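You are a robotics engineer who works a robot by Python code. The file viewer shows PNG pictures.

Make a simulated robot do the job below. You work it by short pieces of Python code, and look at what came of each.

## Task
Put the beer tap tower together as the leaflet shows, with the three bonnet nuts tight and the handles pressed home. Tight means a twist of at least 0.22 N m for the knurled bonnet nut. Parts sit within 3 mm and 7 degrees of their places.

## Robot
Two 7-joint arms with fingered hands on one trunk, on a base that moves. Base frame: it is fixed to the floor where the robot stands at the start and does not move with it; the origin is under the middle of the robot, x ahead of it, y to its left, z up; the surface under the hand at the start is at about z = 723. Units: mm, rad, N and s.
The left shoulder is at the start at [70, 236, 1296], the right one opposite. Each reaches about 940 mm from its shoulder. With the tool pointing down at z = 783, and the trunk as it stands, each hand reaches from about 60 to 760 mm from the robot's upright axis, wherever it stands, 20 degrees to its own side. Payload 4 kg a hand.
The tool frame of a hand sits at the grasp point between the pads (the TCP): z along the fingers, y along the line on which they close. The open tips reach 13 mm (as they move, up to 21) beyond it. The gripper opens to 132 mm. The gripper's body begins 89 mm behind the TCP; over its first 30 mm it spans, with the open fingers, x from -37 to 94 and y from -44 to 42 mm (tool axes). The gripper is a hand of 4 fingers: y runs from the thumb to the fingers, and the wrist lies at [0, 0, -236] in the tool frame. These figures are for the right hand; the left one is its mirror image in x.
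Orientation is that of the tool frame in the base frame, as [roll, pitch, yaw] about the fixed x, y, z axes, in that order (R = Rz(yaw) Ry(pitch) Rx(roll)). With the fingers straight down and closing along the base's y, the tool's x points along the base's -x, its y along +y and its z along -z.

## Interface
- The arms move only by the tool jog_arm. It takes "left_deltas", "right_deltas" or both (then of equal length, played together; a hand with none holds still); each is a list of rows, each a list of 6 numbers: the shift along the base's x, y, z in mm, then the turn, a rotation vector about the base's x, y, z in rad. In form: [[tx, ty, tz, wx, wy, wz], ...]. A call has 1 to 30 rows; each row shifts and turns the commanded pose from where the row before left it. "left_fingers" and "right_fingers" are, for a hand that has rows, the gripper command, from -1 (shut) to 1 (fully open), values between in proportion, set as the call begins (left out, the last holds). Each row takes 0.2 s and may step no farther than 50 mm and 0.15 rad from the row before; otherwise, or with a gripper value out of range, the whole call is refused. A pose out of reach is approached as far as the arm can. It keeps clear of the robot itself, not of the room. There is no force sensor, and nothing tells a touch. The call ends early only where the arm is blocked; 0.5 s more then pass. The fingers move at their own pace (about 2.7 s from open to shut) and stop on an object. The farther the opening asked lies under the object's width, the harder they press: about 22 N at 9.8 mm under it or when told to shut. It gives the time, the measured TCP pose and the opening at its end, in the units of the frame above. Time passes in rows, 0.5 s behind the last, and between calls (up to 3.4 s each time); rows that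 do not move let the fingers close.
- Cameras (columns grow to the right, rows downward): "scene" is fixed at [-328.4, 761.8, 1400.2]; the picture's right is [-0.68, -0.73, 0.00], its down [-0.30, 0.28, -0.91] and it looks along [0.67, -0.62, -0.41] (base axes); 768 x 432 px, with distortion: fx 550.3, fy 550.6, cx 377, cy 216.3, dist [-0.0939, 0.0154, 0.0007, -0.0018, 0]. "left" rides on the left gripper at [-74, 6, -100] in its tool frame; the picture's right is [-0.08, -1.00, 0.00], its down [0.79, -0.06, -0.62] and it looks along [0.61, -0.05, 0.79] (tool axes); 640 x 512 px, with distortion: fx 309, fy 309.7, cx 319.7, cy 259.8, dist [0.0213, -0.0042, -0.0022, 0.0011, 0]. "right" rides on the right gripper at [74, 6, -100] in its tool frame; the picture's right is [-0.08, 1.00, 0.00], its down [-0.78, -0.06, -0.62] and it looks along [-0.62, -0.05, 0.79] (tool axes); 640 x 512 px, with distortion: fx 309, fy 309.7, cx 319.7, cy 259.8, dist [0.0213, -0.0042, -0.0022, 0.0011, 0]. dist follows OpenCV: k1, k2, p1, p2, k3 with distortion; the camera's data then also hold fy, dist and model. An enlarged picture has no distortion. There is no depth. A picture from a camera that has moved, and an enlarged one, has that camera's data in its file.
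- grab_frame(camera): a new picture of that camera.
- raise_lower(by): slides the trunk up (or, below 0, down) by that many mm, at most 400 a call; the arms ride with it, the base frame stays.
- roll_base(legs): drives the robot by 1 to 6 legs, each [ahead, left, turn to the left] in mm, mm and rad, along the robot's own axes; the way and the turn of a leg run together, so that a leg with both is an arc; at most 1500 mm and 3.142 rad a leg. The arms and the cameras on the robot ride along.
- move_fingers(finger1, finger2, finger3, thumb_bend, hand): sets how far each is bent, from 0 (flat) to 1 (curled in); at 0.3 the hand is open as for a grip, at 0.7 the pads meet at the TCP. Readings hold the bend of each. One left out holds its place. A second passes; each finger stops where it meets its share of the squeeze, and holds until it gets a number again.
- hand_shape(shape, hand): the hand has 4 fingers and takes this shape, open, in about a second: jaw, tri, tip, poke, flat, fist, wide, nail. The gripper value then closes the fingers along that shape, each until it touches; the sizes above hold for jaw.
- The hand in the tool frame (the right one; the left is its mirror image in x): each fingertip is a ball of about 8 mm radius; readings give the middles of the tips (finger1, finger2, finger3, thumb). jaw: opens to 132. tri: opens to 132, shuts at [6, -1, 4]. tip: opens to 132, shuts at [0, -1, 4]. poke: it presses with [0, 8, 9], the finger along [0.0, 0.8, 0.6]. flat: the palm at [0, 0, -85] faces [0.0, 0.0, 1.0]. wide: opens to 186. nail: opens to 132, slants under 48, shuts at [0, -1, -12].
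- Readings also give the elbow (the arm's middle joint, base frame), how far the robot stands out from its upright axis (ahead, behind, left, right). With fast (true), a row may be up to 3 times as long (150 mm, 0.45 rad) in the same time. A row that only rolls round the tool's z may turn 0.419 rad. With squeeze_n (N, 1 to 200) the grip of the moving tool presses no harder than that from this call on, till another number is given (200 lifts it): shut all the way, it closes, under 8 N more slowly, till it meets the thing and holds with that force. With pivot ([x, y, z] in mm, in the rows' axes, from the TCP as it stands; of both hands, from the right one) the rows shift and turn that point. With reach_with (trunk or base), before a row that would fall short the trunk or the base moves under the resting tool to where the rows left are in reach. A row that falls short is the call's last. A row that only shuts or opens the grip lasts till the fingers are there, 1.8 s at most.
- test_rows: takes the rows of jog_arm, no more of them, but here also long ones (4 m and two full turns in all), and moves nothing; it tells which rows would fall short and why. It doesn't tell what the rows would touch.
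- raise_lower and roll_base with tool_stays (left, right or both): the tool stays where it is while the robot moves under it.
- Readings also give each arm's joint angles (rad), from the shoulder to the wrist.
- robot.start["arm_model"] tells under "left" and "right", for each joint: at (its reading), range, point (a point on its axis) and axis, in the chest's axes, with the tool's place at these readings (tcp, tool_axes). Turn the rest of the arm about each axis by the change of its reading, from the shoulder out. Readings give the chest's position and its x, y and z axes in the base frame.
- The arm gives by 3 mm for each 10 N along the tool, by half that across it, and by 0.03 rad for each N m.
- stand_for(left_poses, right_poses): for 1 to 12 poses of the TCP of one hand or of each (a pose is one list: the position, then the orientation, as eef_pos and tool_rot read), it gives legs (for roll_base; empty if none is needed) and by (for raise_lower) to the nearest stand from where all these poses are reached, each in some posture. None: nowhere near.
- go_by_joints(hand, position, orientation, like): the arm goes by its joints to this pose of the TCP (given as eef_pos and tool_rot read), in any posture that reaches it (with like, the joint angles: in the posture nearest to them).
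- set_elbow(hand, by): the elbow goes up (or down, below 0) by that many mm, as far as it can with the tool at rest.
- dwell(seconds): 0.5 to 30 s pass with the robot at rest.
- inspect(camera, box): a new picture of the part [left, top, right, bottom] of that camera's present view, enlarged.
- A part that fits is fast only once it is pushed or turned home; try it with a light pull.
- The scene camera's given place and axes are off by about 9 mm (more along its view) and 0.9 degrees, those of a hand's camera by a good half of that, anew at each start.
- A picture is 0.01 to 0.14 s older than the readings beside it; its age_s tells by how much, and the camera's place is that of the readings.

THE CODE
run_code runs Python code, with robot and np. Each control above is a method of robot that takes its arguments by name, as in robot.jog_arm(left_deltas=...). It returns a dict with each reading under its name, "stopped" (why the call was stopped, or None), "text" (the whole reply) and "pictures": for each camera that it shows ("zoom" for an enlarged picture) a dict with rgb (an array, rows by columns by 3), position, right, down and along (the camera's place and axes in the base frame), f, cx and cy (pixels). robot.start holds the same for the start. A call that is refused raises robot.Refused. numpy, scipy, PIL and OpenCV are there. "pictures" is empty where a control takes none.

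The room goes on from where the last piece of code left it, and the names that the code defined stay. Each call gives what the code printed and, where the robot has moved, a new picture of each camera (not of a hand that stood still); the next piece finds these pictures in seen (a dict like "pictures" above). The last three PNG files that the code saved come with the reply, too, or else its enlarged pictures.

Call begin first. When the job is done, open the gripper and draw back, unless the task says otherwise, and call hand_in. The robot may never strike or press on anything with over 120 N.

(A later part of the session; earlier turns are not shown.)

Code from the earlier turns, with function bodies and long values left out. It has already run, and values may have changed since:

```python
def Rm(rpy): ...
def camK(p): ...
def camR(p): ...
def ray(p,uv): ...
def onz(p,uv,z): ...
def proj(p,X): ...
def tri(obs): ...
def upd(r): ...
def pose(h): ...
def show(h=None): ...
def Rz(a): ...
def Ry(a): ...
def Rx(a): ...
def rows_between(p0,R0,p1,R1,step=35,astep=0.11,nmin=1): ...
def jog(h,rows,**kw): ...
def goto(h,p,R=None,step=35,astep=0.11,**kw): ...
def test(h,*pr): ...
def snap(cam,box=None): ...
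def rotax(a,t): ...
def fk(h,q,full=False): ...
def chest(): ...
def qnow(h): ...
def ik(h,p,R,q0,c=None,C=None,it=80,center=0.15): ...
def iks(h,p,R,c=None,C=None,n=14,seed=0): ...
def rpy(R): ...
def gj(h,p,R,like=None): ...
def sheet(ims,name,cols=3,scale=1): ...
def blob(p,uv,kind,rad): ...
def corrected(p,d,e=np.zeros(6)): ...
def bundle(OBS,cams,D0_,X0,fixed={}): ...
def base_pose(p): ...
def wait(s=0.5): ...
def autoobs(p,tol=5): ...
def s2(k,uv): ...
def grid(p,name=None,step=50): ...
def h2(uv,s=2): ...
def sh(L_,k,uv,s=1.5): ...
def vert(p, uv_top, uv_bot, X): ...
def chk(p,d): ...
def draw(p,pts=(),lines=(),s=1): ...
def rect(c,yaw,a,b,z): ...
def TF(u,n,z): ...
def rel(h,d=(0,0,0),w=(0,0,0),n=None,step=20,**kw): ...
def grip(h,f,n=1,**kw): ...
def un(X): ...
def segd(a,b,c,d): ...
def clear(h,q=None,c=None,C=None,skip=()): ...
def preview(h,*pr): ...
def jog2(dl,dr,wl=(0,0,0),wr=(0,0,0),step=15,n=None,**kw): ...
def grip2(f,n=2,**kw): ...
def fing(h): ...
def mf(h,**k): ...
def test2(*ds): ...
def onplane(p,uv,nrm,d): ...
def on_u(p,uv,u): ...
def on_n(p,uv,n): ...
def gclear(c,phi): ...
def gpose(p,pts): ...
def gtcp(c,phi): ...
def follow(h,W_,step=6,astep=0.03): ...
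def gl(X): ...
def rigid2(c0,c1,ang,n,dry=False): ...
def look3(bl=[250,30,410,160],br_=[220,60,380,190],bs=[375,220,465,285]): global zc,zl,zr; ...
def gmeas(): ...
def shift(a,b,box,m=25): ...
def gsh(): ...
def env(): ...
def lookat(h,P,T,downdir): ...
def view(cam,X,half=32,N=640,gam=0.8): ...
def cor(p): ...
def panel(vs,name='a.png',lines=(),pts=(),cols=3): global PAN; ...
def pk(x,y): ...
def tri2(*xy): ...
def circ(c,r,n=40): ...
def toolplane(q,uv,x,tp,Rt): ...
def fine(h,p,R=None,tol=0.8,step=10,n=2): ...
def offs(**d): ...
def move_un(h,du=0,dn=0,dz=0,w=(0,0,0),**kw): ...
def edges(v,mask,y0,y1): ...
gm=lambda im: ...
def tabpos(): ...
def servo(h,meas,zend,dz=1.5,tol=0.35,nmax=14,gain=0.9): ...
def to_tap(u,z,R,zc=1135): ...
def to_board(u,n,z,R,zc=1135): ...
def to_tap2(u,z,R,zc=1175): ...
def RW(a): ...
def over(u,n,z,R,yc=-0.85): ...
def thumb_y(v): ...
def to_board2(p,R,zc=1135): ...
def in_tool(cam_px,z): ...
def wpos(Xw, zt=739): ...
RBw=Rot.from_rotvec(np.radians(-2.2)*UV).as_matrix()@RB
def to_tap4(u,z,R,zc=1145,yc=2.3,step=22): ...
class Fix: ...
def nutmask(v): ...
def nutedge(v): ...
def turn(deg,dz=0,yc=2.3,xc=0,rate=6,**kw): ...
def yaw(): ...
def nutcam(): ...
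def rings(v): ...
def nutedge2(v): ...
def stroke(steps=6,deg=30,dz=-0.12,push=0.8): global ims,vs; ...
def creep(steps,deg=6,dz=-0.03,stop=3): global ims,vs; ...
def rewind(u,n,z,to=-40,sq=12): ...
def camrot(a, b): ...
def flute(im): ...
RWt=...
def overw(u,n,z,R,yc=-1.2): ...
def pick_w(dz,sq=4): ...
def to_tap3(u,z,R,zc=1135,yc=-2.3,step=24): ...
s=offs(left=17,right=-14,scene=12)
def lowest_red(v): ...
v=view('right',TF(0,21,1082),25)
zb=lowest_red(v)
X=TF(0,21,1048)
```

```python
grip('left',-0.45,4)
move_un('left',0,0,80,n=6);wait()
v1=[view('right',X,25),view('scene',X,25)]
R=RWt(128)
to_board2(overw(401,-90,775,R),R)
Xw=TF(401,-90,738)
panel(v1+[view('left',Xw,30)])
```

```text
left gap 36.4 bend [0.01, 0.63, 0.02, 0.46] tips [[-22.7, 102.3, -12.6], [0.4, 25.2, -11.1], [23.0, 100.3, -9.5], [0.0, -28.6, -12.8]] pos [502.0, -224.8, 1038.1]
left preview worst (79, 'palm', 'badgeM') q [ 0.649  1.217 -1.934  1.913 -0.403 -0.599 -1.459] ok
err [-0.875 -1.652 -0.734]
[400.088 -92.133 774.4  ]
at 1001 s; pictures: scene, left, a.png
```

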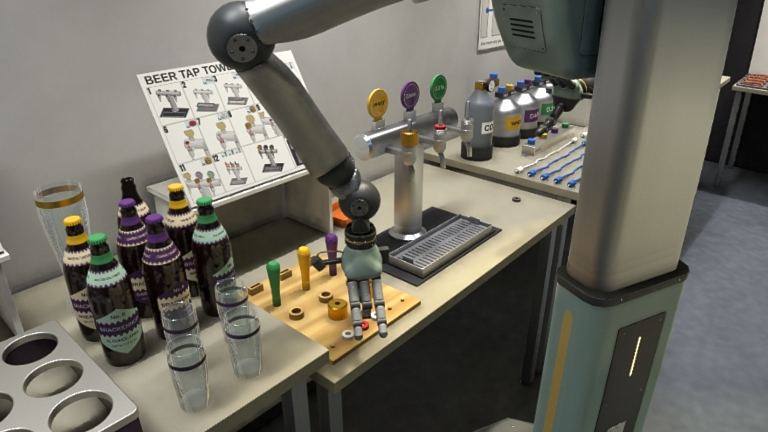

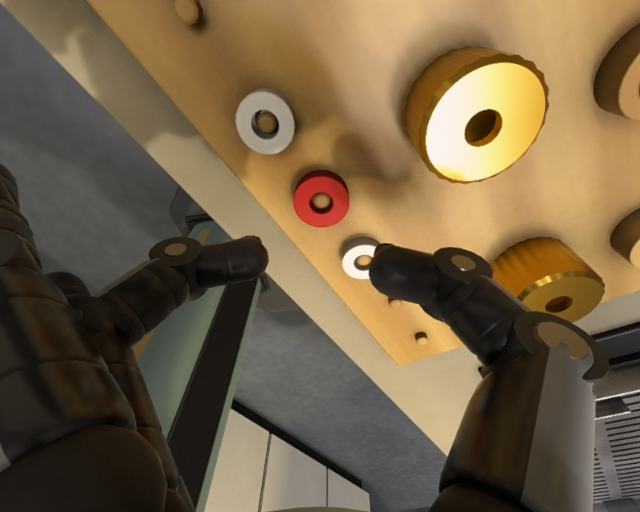

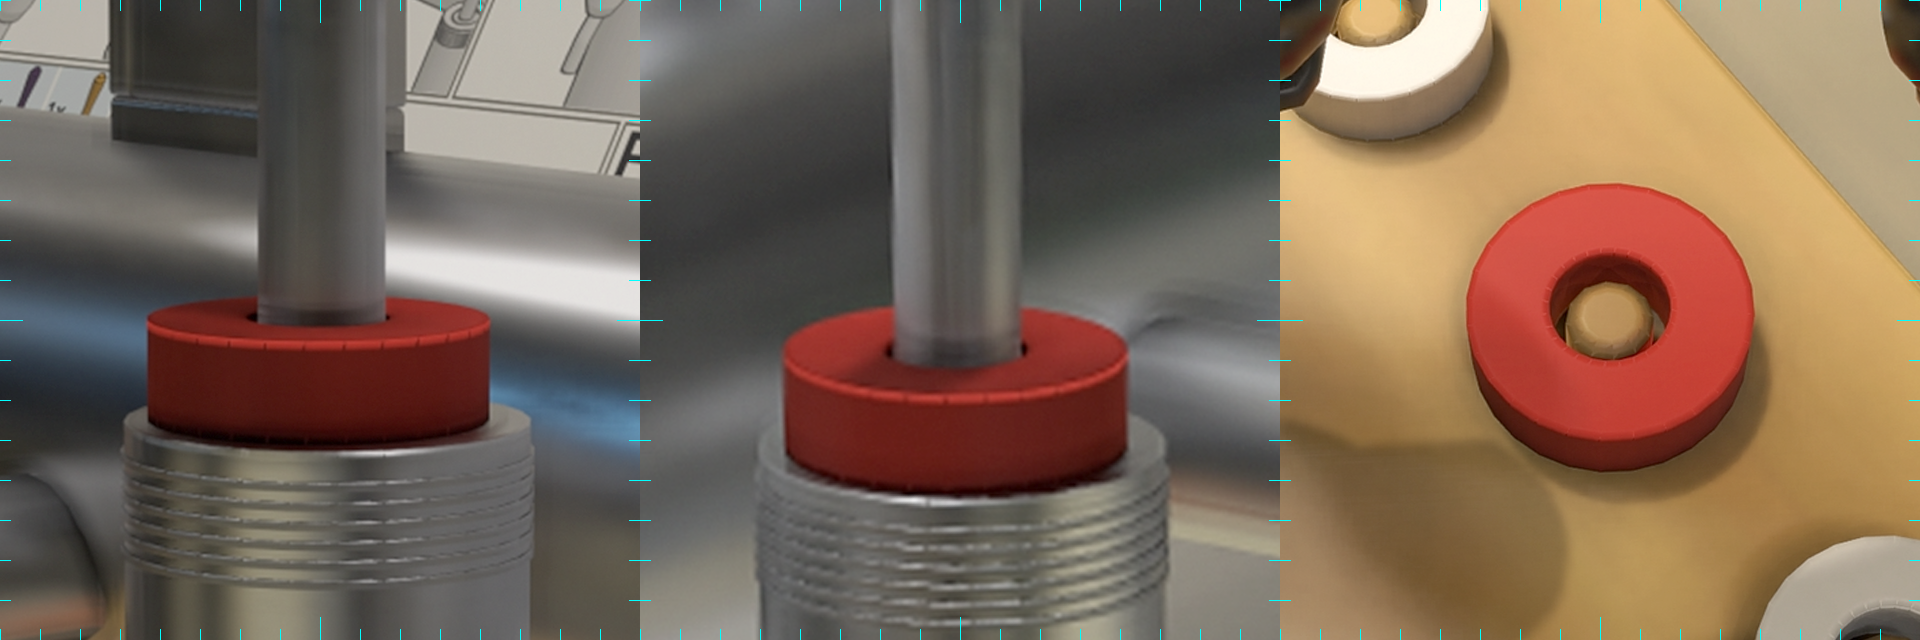

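```python
fine('left',overw(401,-90,734.5,R),R)
panel([view('left',Xw,30),view('right',Xw,30),view('right',Xw+[0,0,20],80)])
```

```text
left err [ 1.725 -0.652 -0.634] [ 0.148 -0.407  0.114]
left at [401.723 -90.274 735.7  ]
at 1003 s; pictures: scene, left, a.png
```

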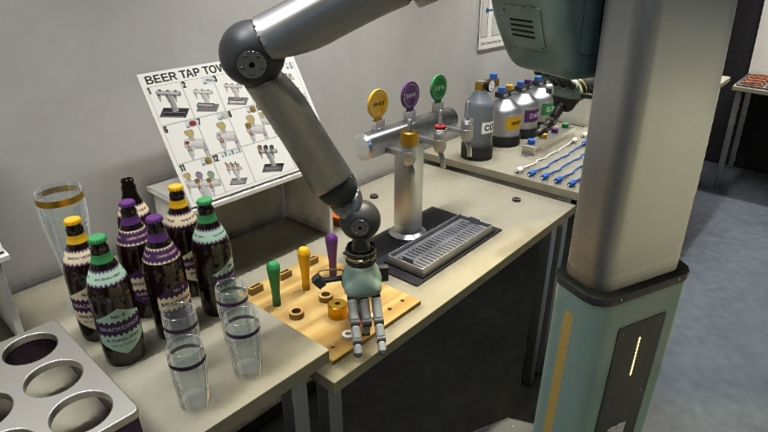

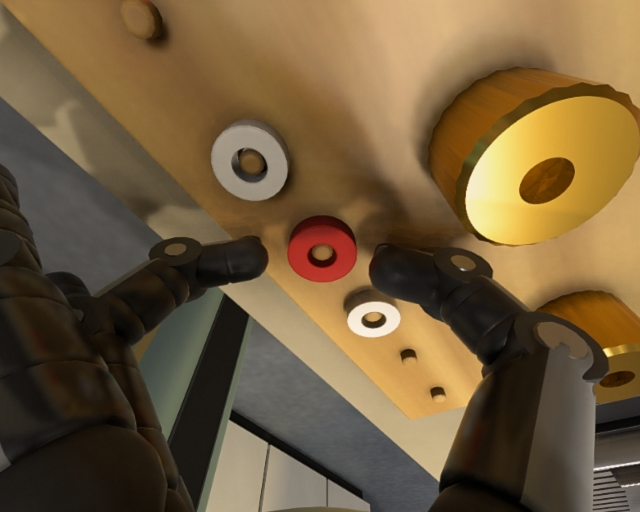

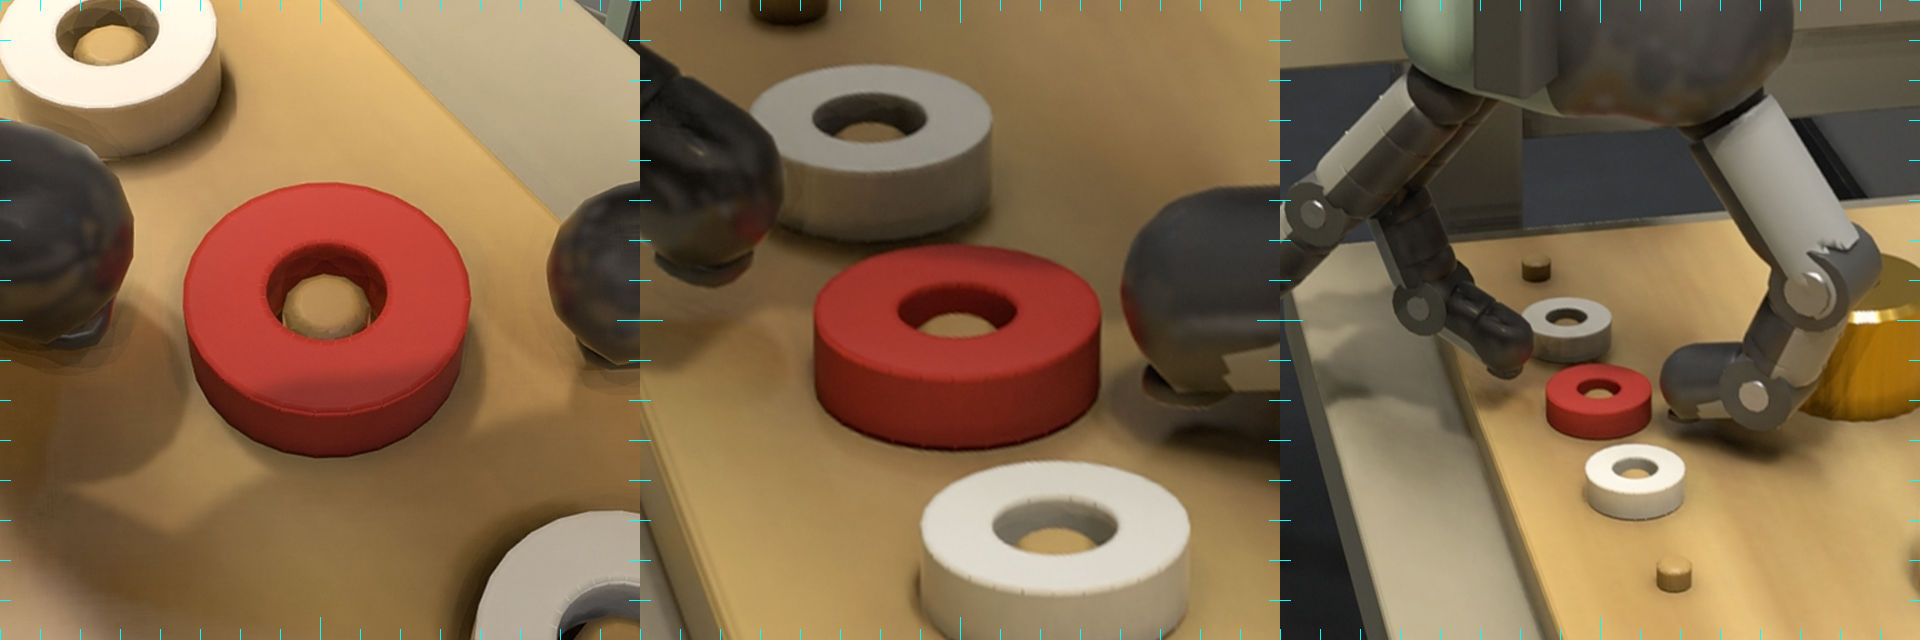

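```python
pick_w(-7.4)
```

```text
down [402.883 -90.868 729.1  ]
left gap 27.2 bend [0.01, 0.69, 0.03, 0.51] tips [[-22.7, 102.3, -12.6], [0.4, 19.4, -11.2], [23.3, 100.4, -10.3], [-0.6, -23.3, -13.1]] pos [356.8, 165.9, 728.9]
left nail gap 21.2 bend [0.12, 0.7, 0.11, 0.5] tips [[-22.7, 92.3, -2.8], [-0.3, 17.1, -11.2], [23.0, 93.4, -3.8], [-0.6, -23.3, -13.1]]
[403.614 -90.097 728.8  ]
left nail gap 20.4 bend [0.11, 0.7, 0.18, 0.51] tips [[-22.7, 92.3, -2.8], [-0.3, 17.1, -11.2], [23.6, 87.6, -1.1], [-0.6, -22.9, -11.2]]
[403.633 -90.296 750.2  ]
at 1008 s; pictures: scene, left, a.png
```

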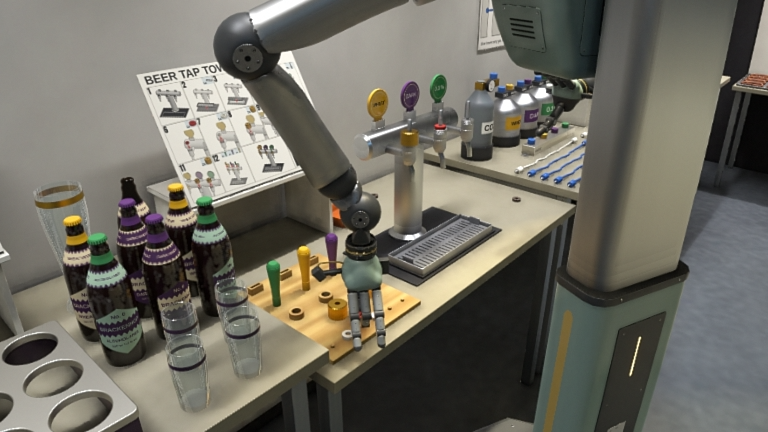

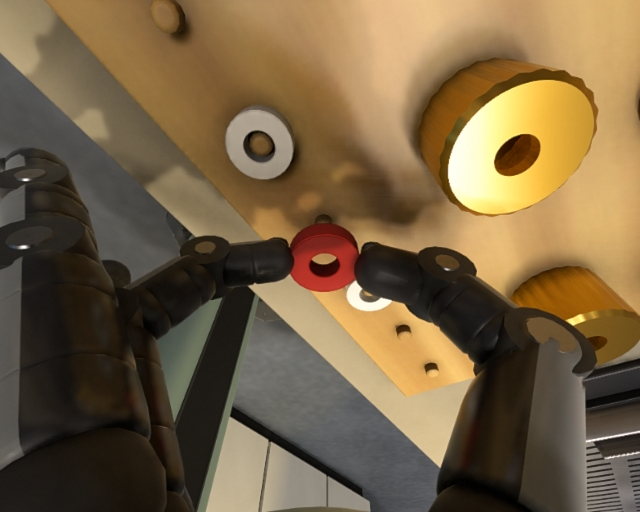

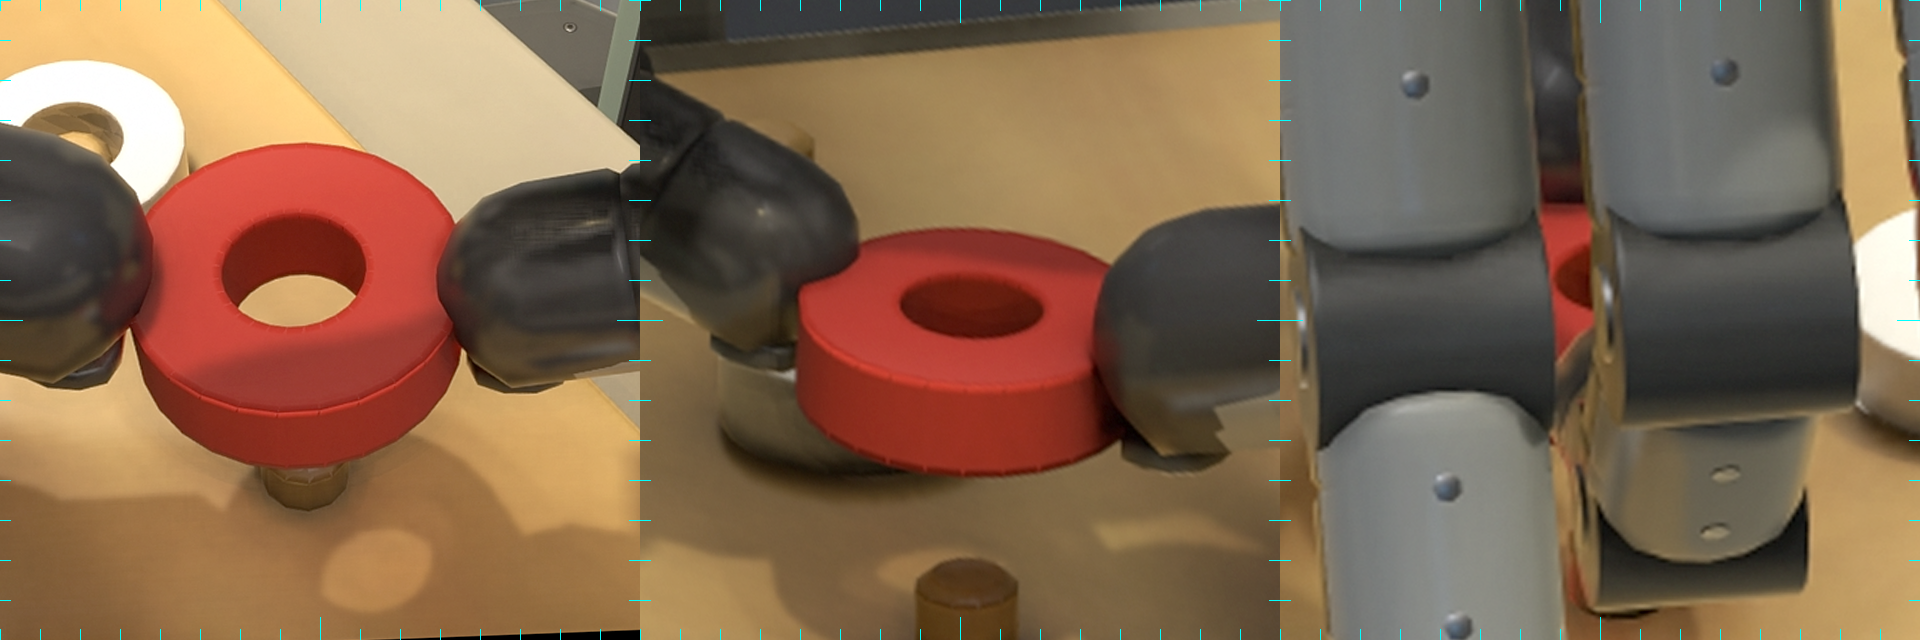

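```python
to_tap3(-120,1091,RBw,yc=-2.7)
X=TF(-120,21,1090)
panel([view('left',X,25),view('right',X,25),view('scene',X,25)])
```

```text
left preview worst (57, 'palm', 'badgeR') q [ 1.879 -0.107 -2.067  1.528 -1.072  0.295  0.478] ok
err [-1.67  -2.819 -0.196]
left nail gap 20.3 bend [0.11, 0.7, 0.18, 0.51] tips [[-22.7, 92.3, -2.8], [-0.3, 17.1, -11.2], [23.6, 87.6, -1.1], [-0.4, -22.0, -12.7]]
[-122.636   17.283 1091.   ]
at 1019 s; pictures: scene, left, a.png
```

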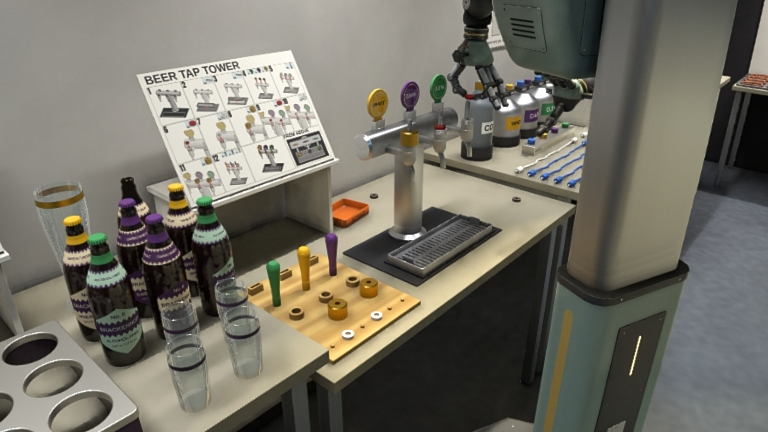

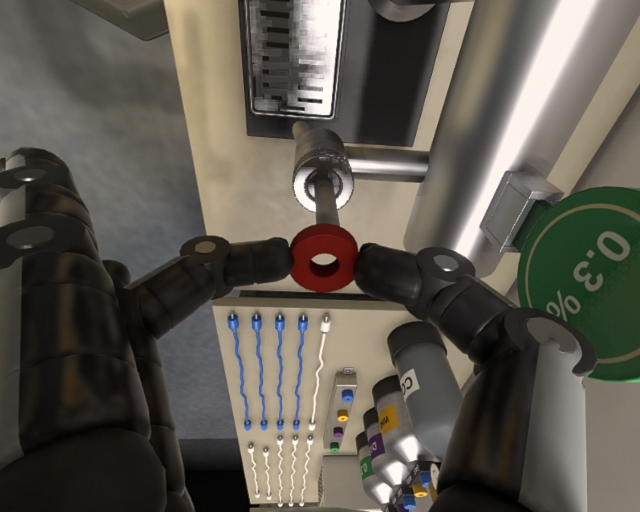

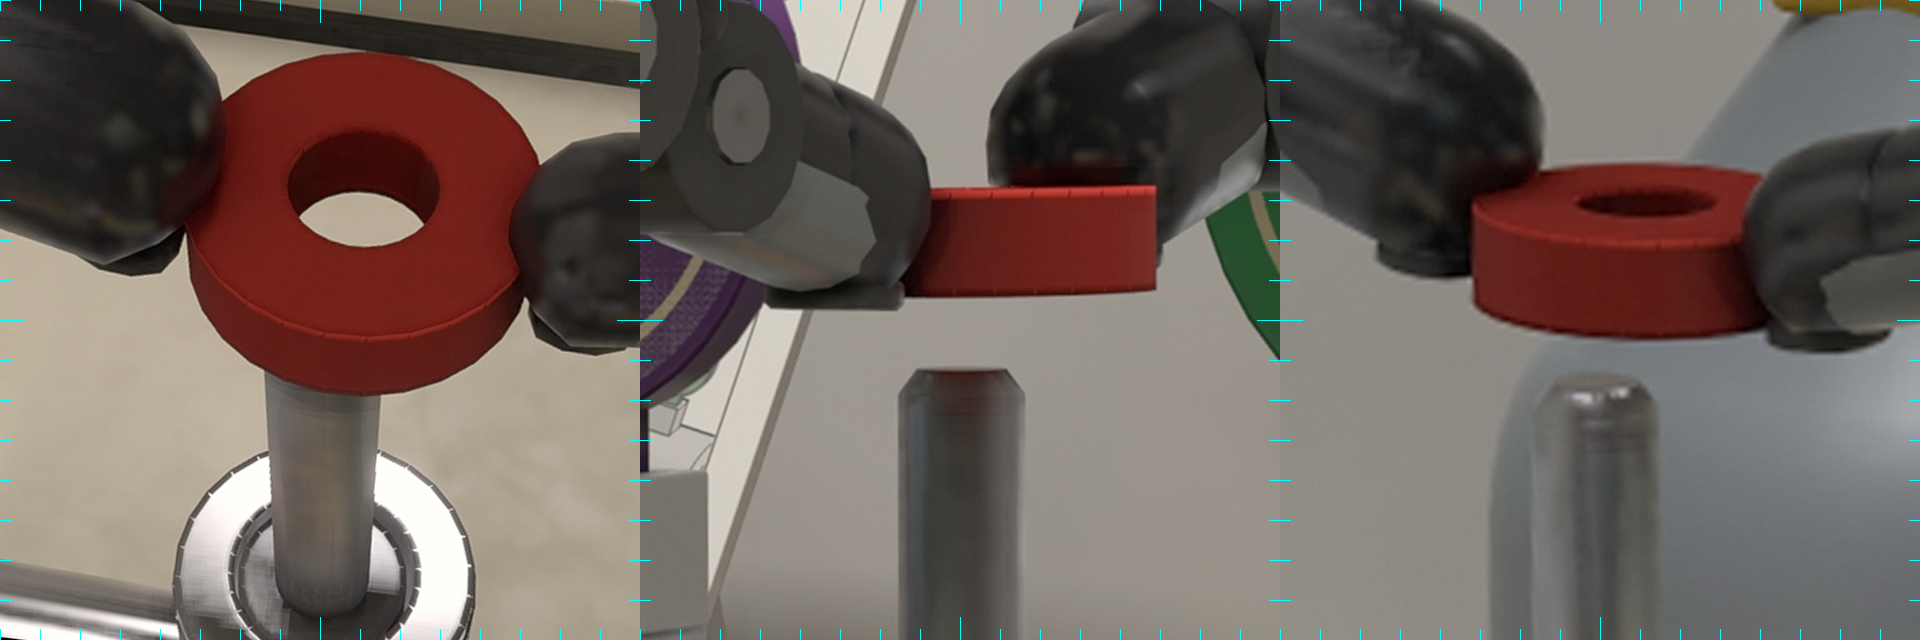

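```python
s=offs(left=37,right=22,scene=49)
move_un('left',-s[0]*0.85,-s[1]*0.85,-3,n=4);print(un(pose('left')[0]))
panel([view('left',X,25),view('right',X,25),view('scene',X,25)])
```

```text
offset u,n [-3.59  -2.254] res [ 0.011  0.004 -0.01 ]
[-118.431   19.583 1088.5  ]
at 1020 s; pictures: scene, left, a.png
```

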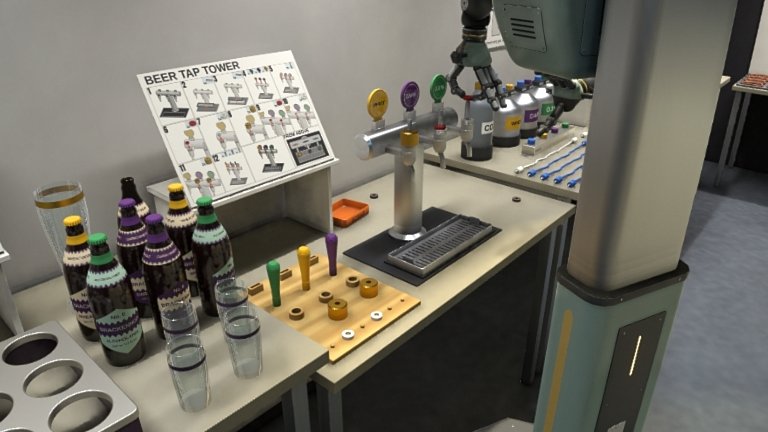

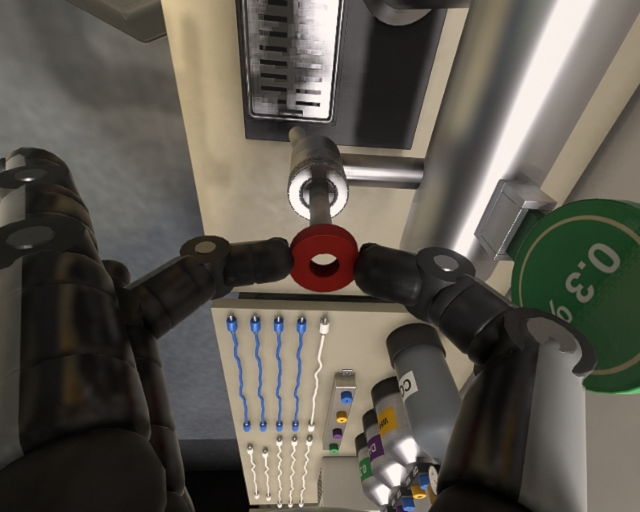

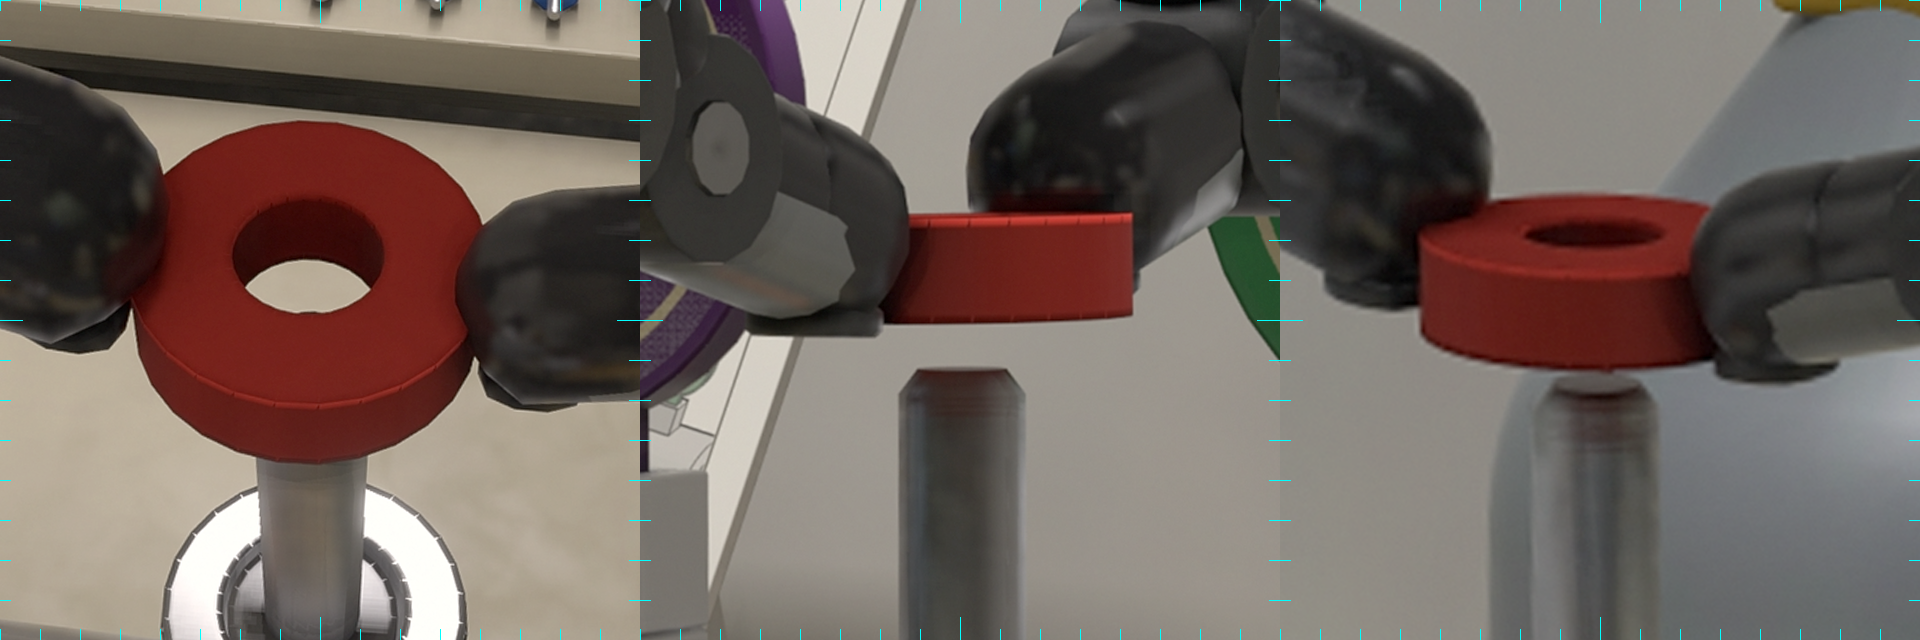

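```python
move_un('left',0,0,-12,n=10);v=view('right',TF(-120,21,1082),25);zb=lowest_red(v);print(zb);fing('left')
if zb is not None and zb<1080:
    move_un('left',0,0,-(zb-1040.3),n=18);wait();fing('left');print(un(pose('left')[0]))
X=TF(-120,21,1048)
panel([v,view('right',X,25),view('scene',X,25)])
```

```text
1079.421875
left nail gap 20.3 bend [0.11, 0.7, 0.18, 0.51] tips [[-22.7, 92.3, -2.8], [-0.3, 17.1, -11.2], [23.6, 87.6, -1.1], [-0.4, -22.0, -12.7]]
left nail gap 19.8 bend [0.11, 0.71, 0.18, 0.51] tips [[-22.7, 92.3, -2.8], [-0.2, 16.9, -10.4], [23.6, 87.6, -1.1], [-0.7, -22.6, -12.2]]
[-118.241   19.702 1038.1  ]
at 1027 s; pictures: scene, left, a.png
```

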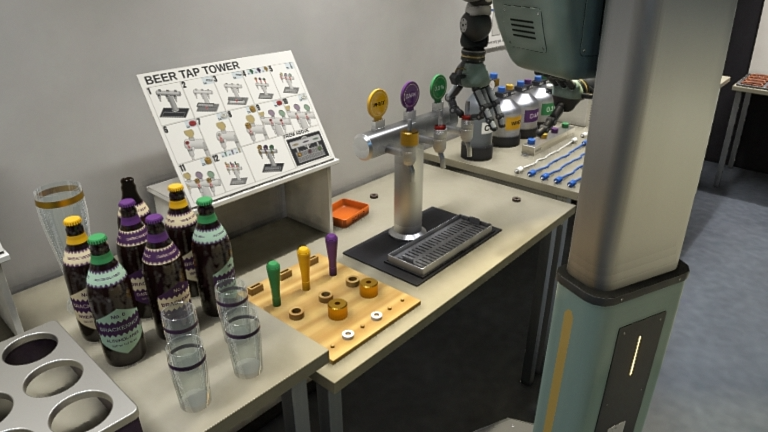

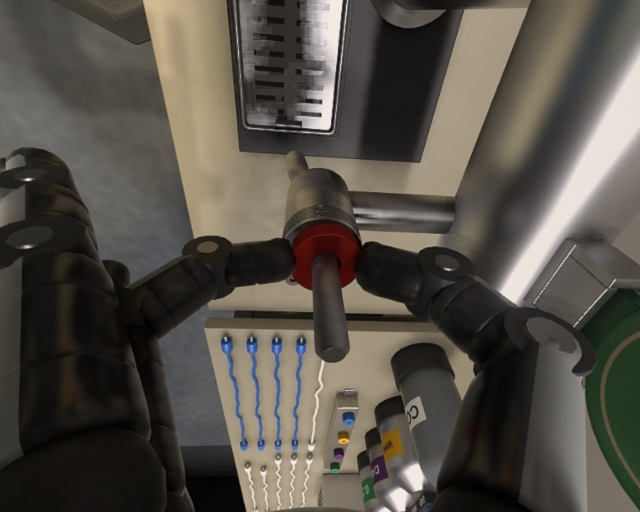

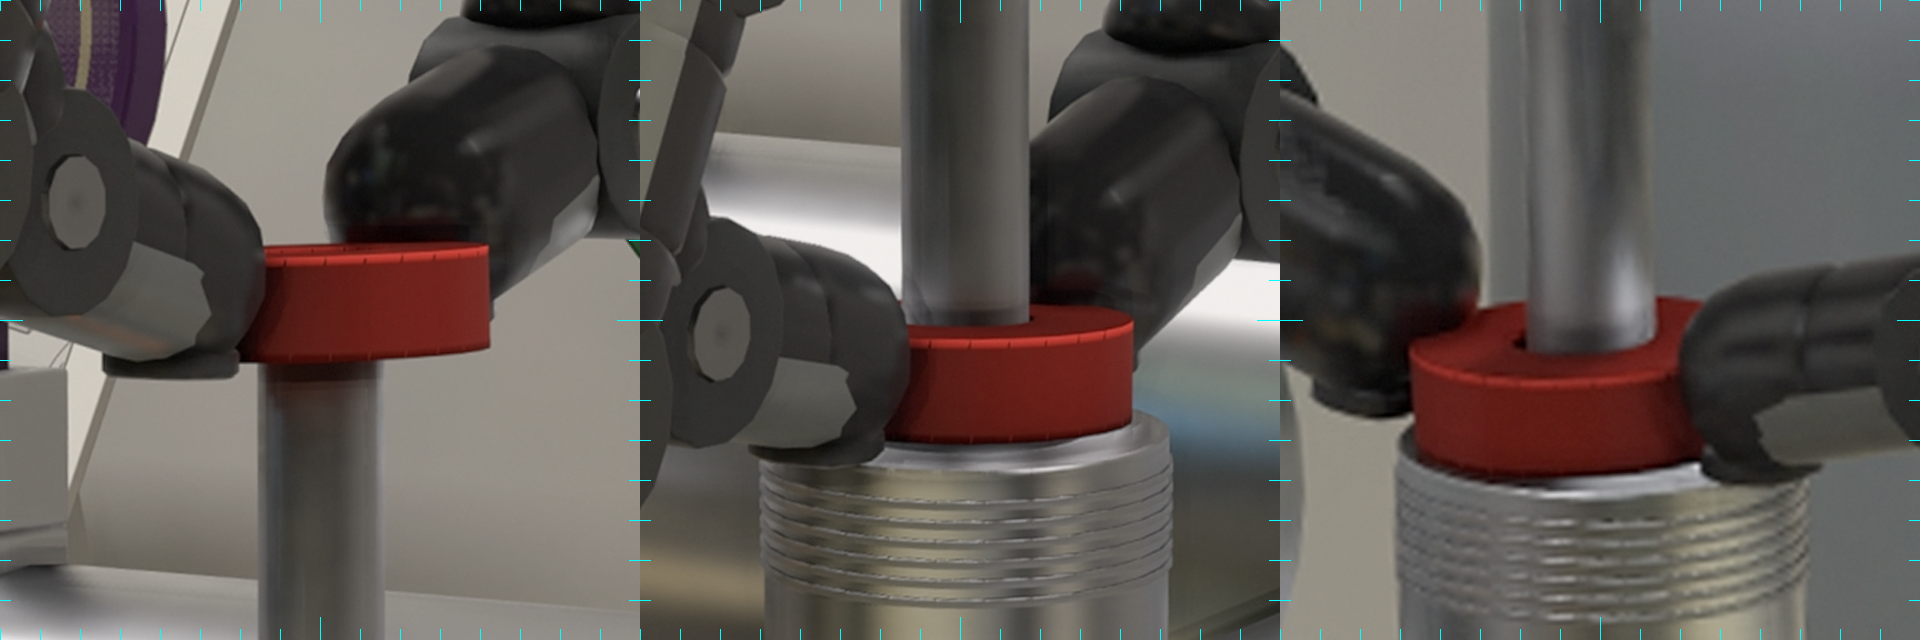

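```python
grip('left',-0.47,4)
move_un('left',0,0,80,n=6);wait()
v1=[view('right',X,25),view('scene',X,25)]
R=RWt(66)
to_board2(overw(443,-90,770,R),R)
fine('left',overw(443,-90,734.5,R),R)
Xw=TF(443,-90,738)
panel(v1+[view('left',Xw,30),view('right',Xw,30),view('scene',Xw,30)])
```

```text
left gap 35.8 bend [0.04, 0.64, 0.02, 0.46] tips [[-23.0, 98.9, -9.0], [-0.8, 25.7, -11.4], [23.5, 102.3, -11.5], [-0.5, -28.6, -12.5]] pos [513.2, -342.6, 1038.2]
left preview worst (52, 'cam', 'glass') q [ 0.602  1.3   -1.94   1.87  -0.294 -0.486 -0.495] ok
err [-1.232  0.753 -0.634]
[443.293 -92.321 769.5  ]
left err [ 1.068 -1.547  0.966] [-0.189 -0.014  0.28 ]
left at [442.82  -91.561 734.5  ]
at 1042 s; pictures: scene, left, a.png
```

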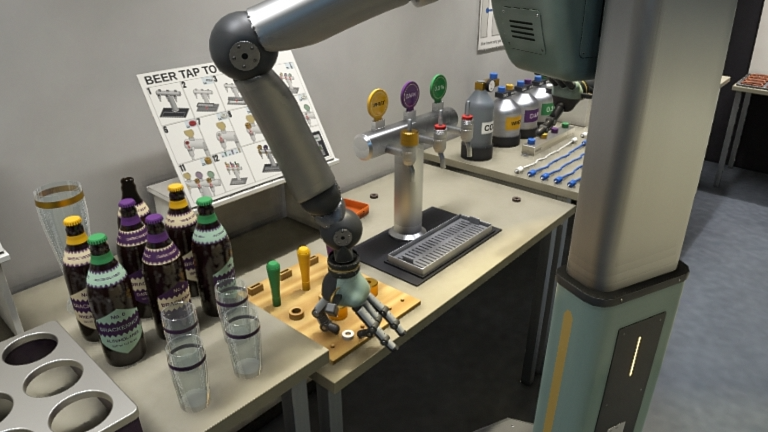

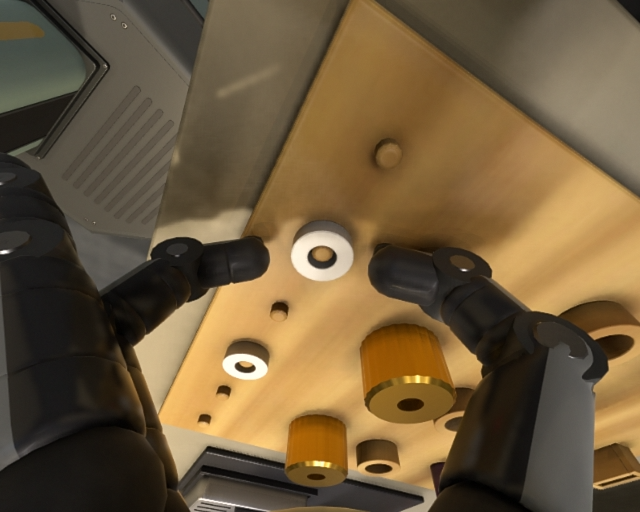

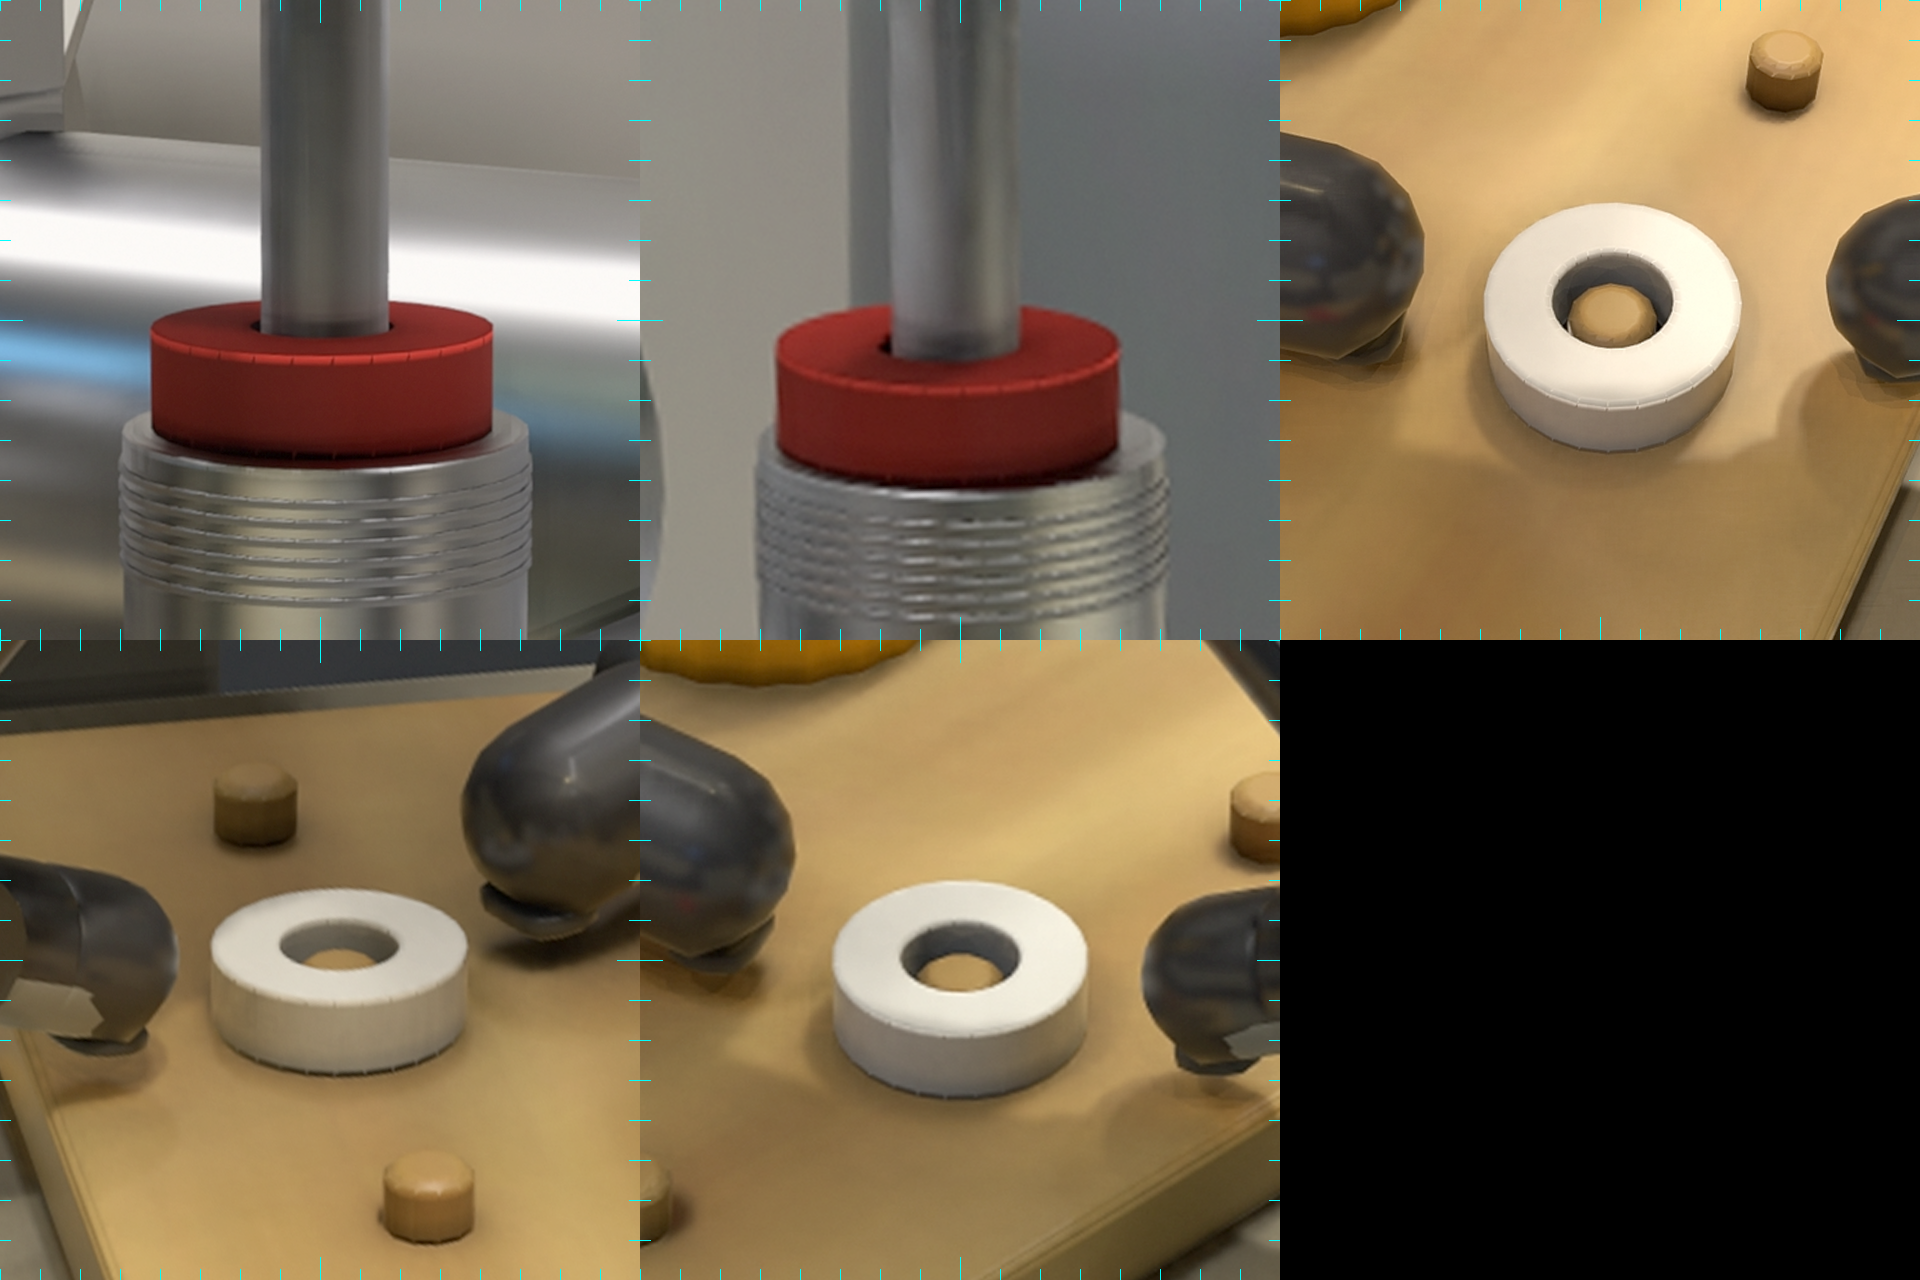

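```python
rel('left',R[:,0]*1.0,n=1)
grip('left',-0.53,2)
move_un('left',0,0,-7.3,n=5);wait();print('down',un(pose('left')[0]))
grip('left',-1,1,squeeze_n=3);wait(1.5);fing('left');print(un(pose('left')[0]))
move_un('left',0,0,5,n=2);fing('left');print(un(pose('left')[0]))
X_=TF(443,-90,740)
va=[view('left',X_,25),view('scene',X_,25)]
wait(8);fing('left')
vb=[view('left',X_,25),view('scene',X_,25)]
panel(va+vb,cols=2)
```

```text
left gap 31.7 bend [0.02, 0.66, 0.05, 0.5] tips [[-23.5, 102.0, -11.9], [0.3, 22.7, -10.6], [22.9, 97.5, -7.9], [-0.2, -25.9, -13.0]] pos [352.1, 204.3, 733.6]
down [441.507 -91.483 727.9  ]
left gap 21.0 bend [0.08, 0.71, 0.08, 0.5] tips [[-23.1, 95.5, -7.1], [-0.6, 16.1, -11.0], [23.7, 96.6, -6.7], [0.5, -21.4, -14.6]] pos [352.2, 205.9, 727.0]
left nail gap 20.8 bend [0.14, 0.71, 0.12, 0.5] tips [[-23.1, 91.6, -3.9], [-0.6, 16.1, -11.0], [23.0, 91.5, -4.0], [0.5, -21.4, -14.6]]
[442.771 -89.959 726.9  ]
left nail gap 20.3 bend [0.14, 0.71, 0.12, 0.5] tips [[-23.1, 91.6, -3.9], [-0.6, 16.1, -11.0], [23.0, 91.5, -4.0], [0.1, -21.5, -12.5]]
[441.475 -93.294 731.1  ]
left nail gap 19.2 bend [0.14, 0.71, 0.12, 0.51] tips [[-23.1, 91.6, -3.9], [-0.6, 16.1, -11.0], [23.0, 91.5, -4.0], [0.4, -21.0, -12.8]]
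at 1057 s; pictures: scene, left, a.png
```

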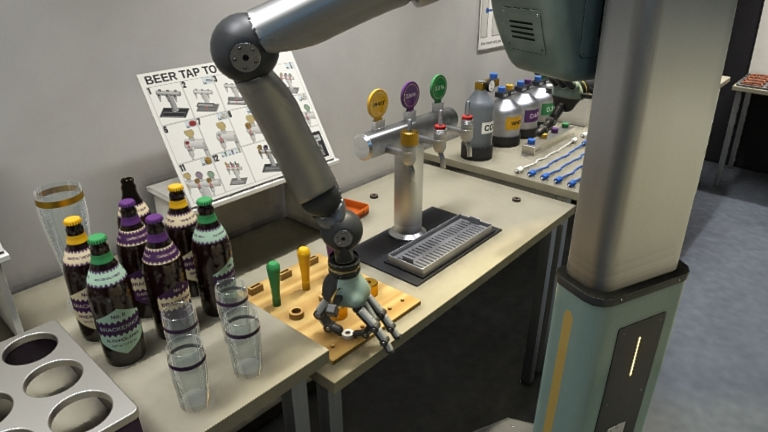

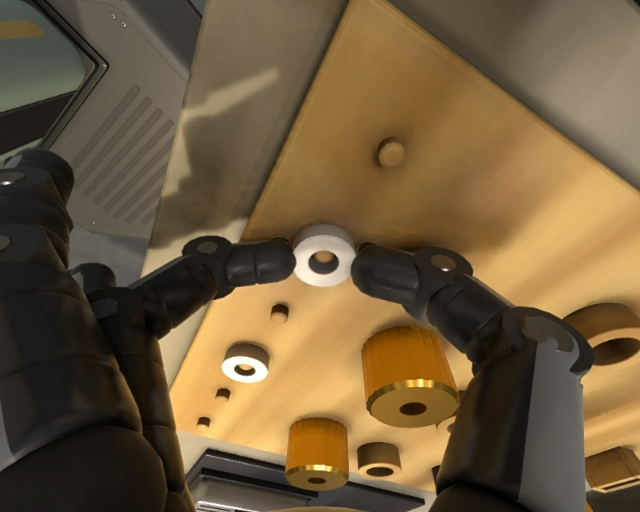

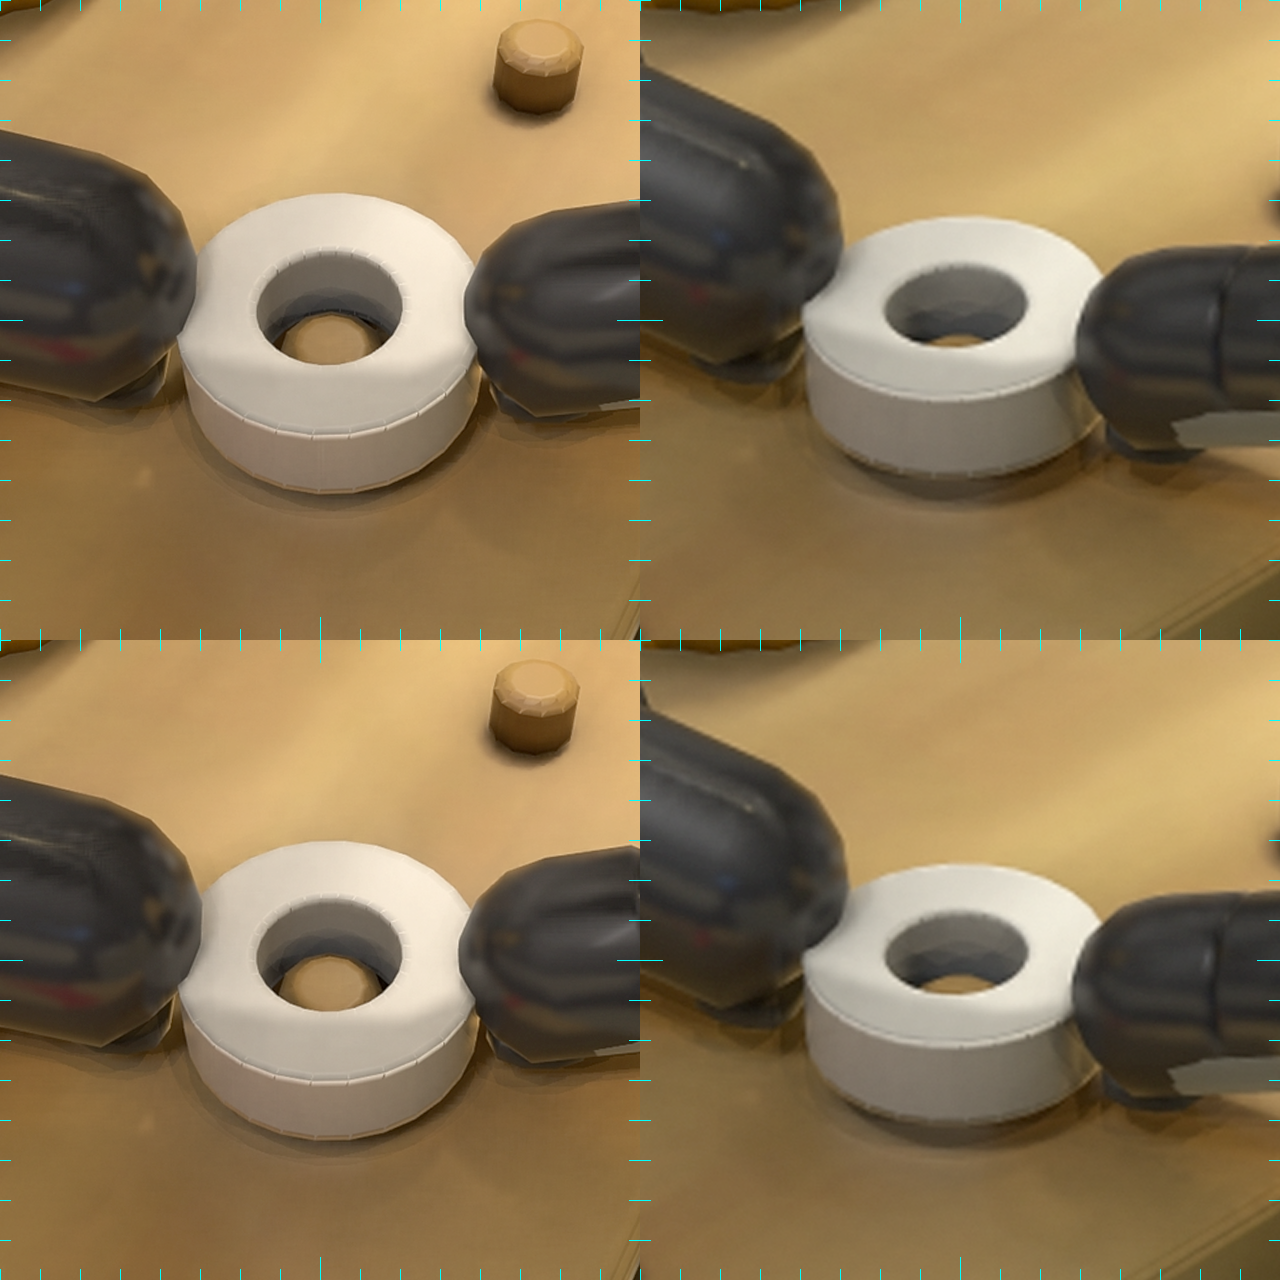

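```python
move_un('left',0,0,20,n=3)
to_tap3(0.3,1094,RBw,yc=-2.2)
X=TF(0,21,1090)
panel([view('left',X,25),view('right',X,25),view('scene',X,25)])
```

```text
left preview worst (51, 'cam', 'glass') q [ 1.938  0.209 -2.079  1.955 -1.067  0.148  0.538] ok
err [-0.892 -2.445 -1.116]
left nail gap 18.8 bend [0.14, 0.71, 0.12, 0.51] tips [[-22.9, 90.6, -2.9], [-0.6, 16.1, -11.0], [23.3, 91.8, -3.1], [0.4, -21.0, -12.8]]
[  -2.042   17.586 1093.   ]
at 1067 s; pictures: scene, left, a.png
```

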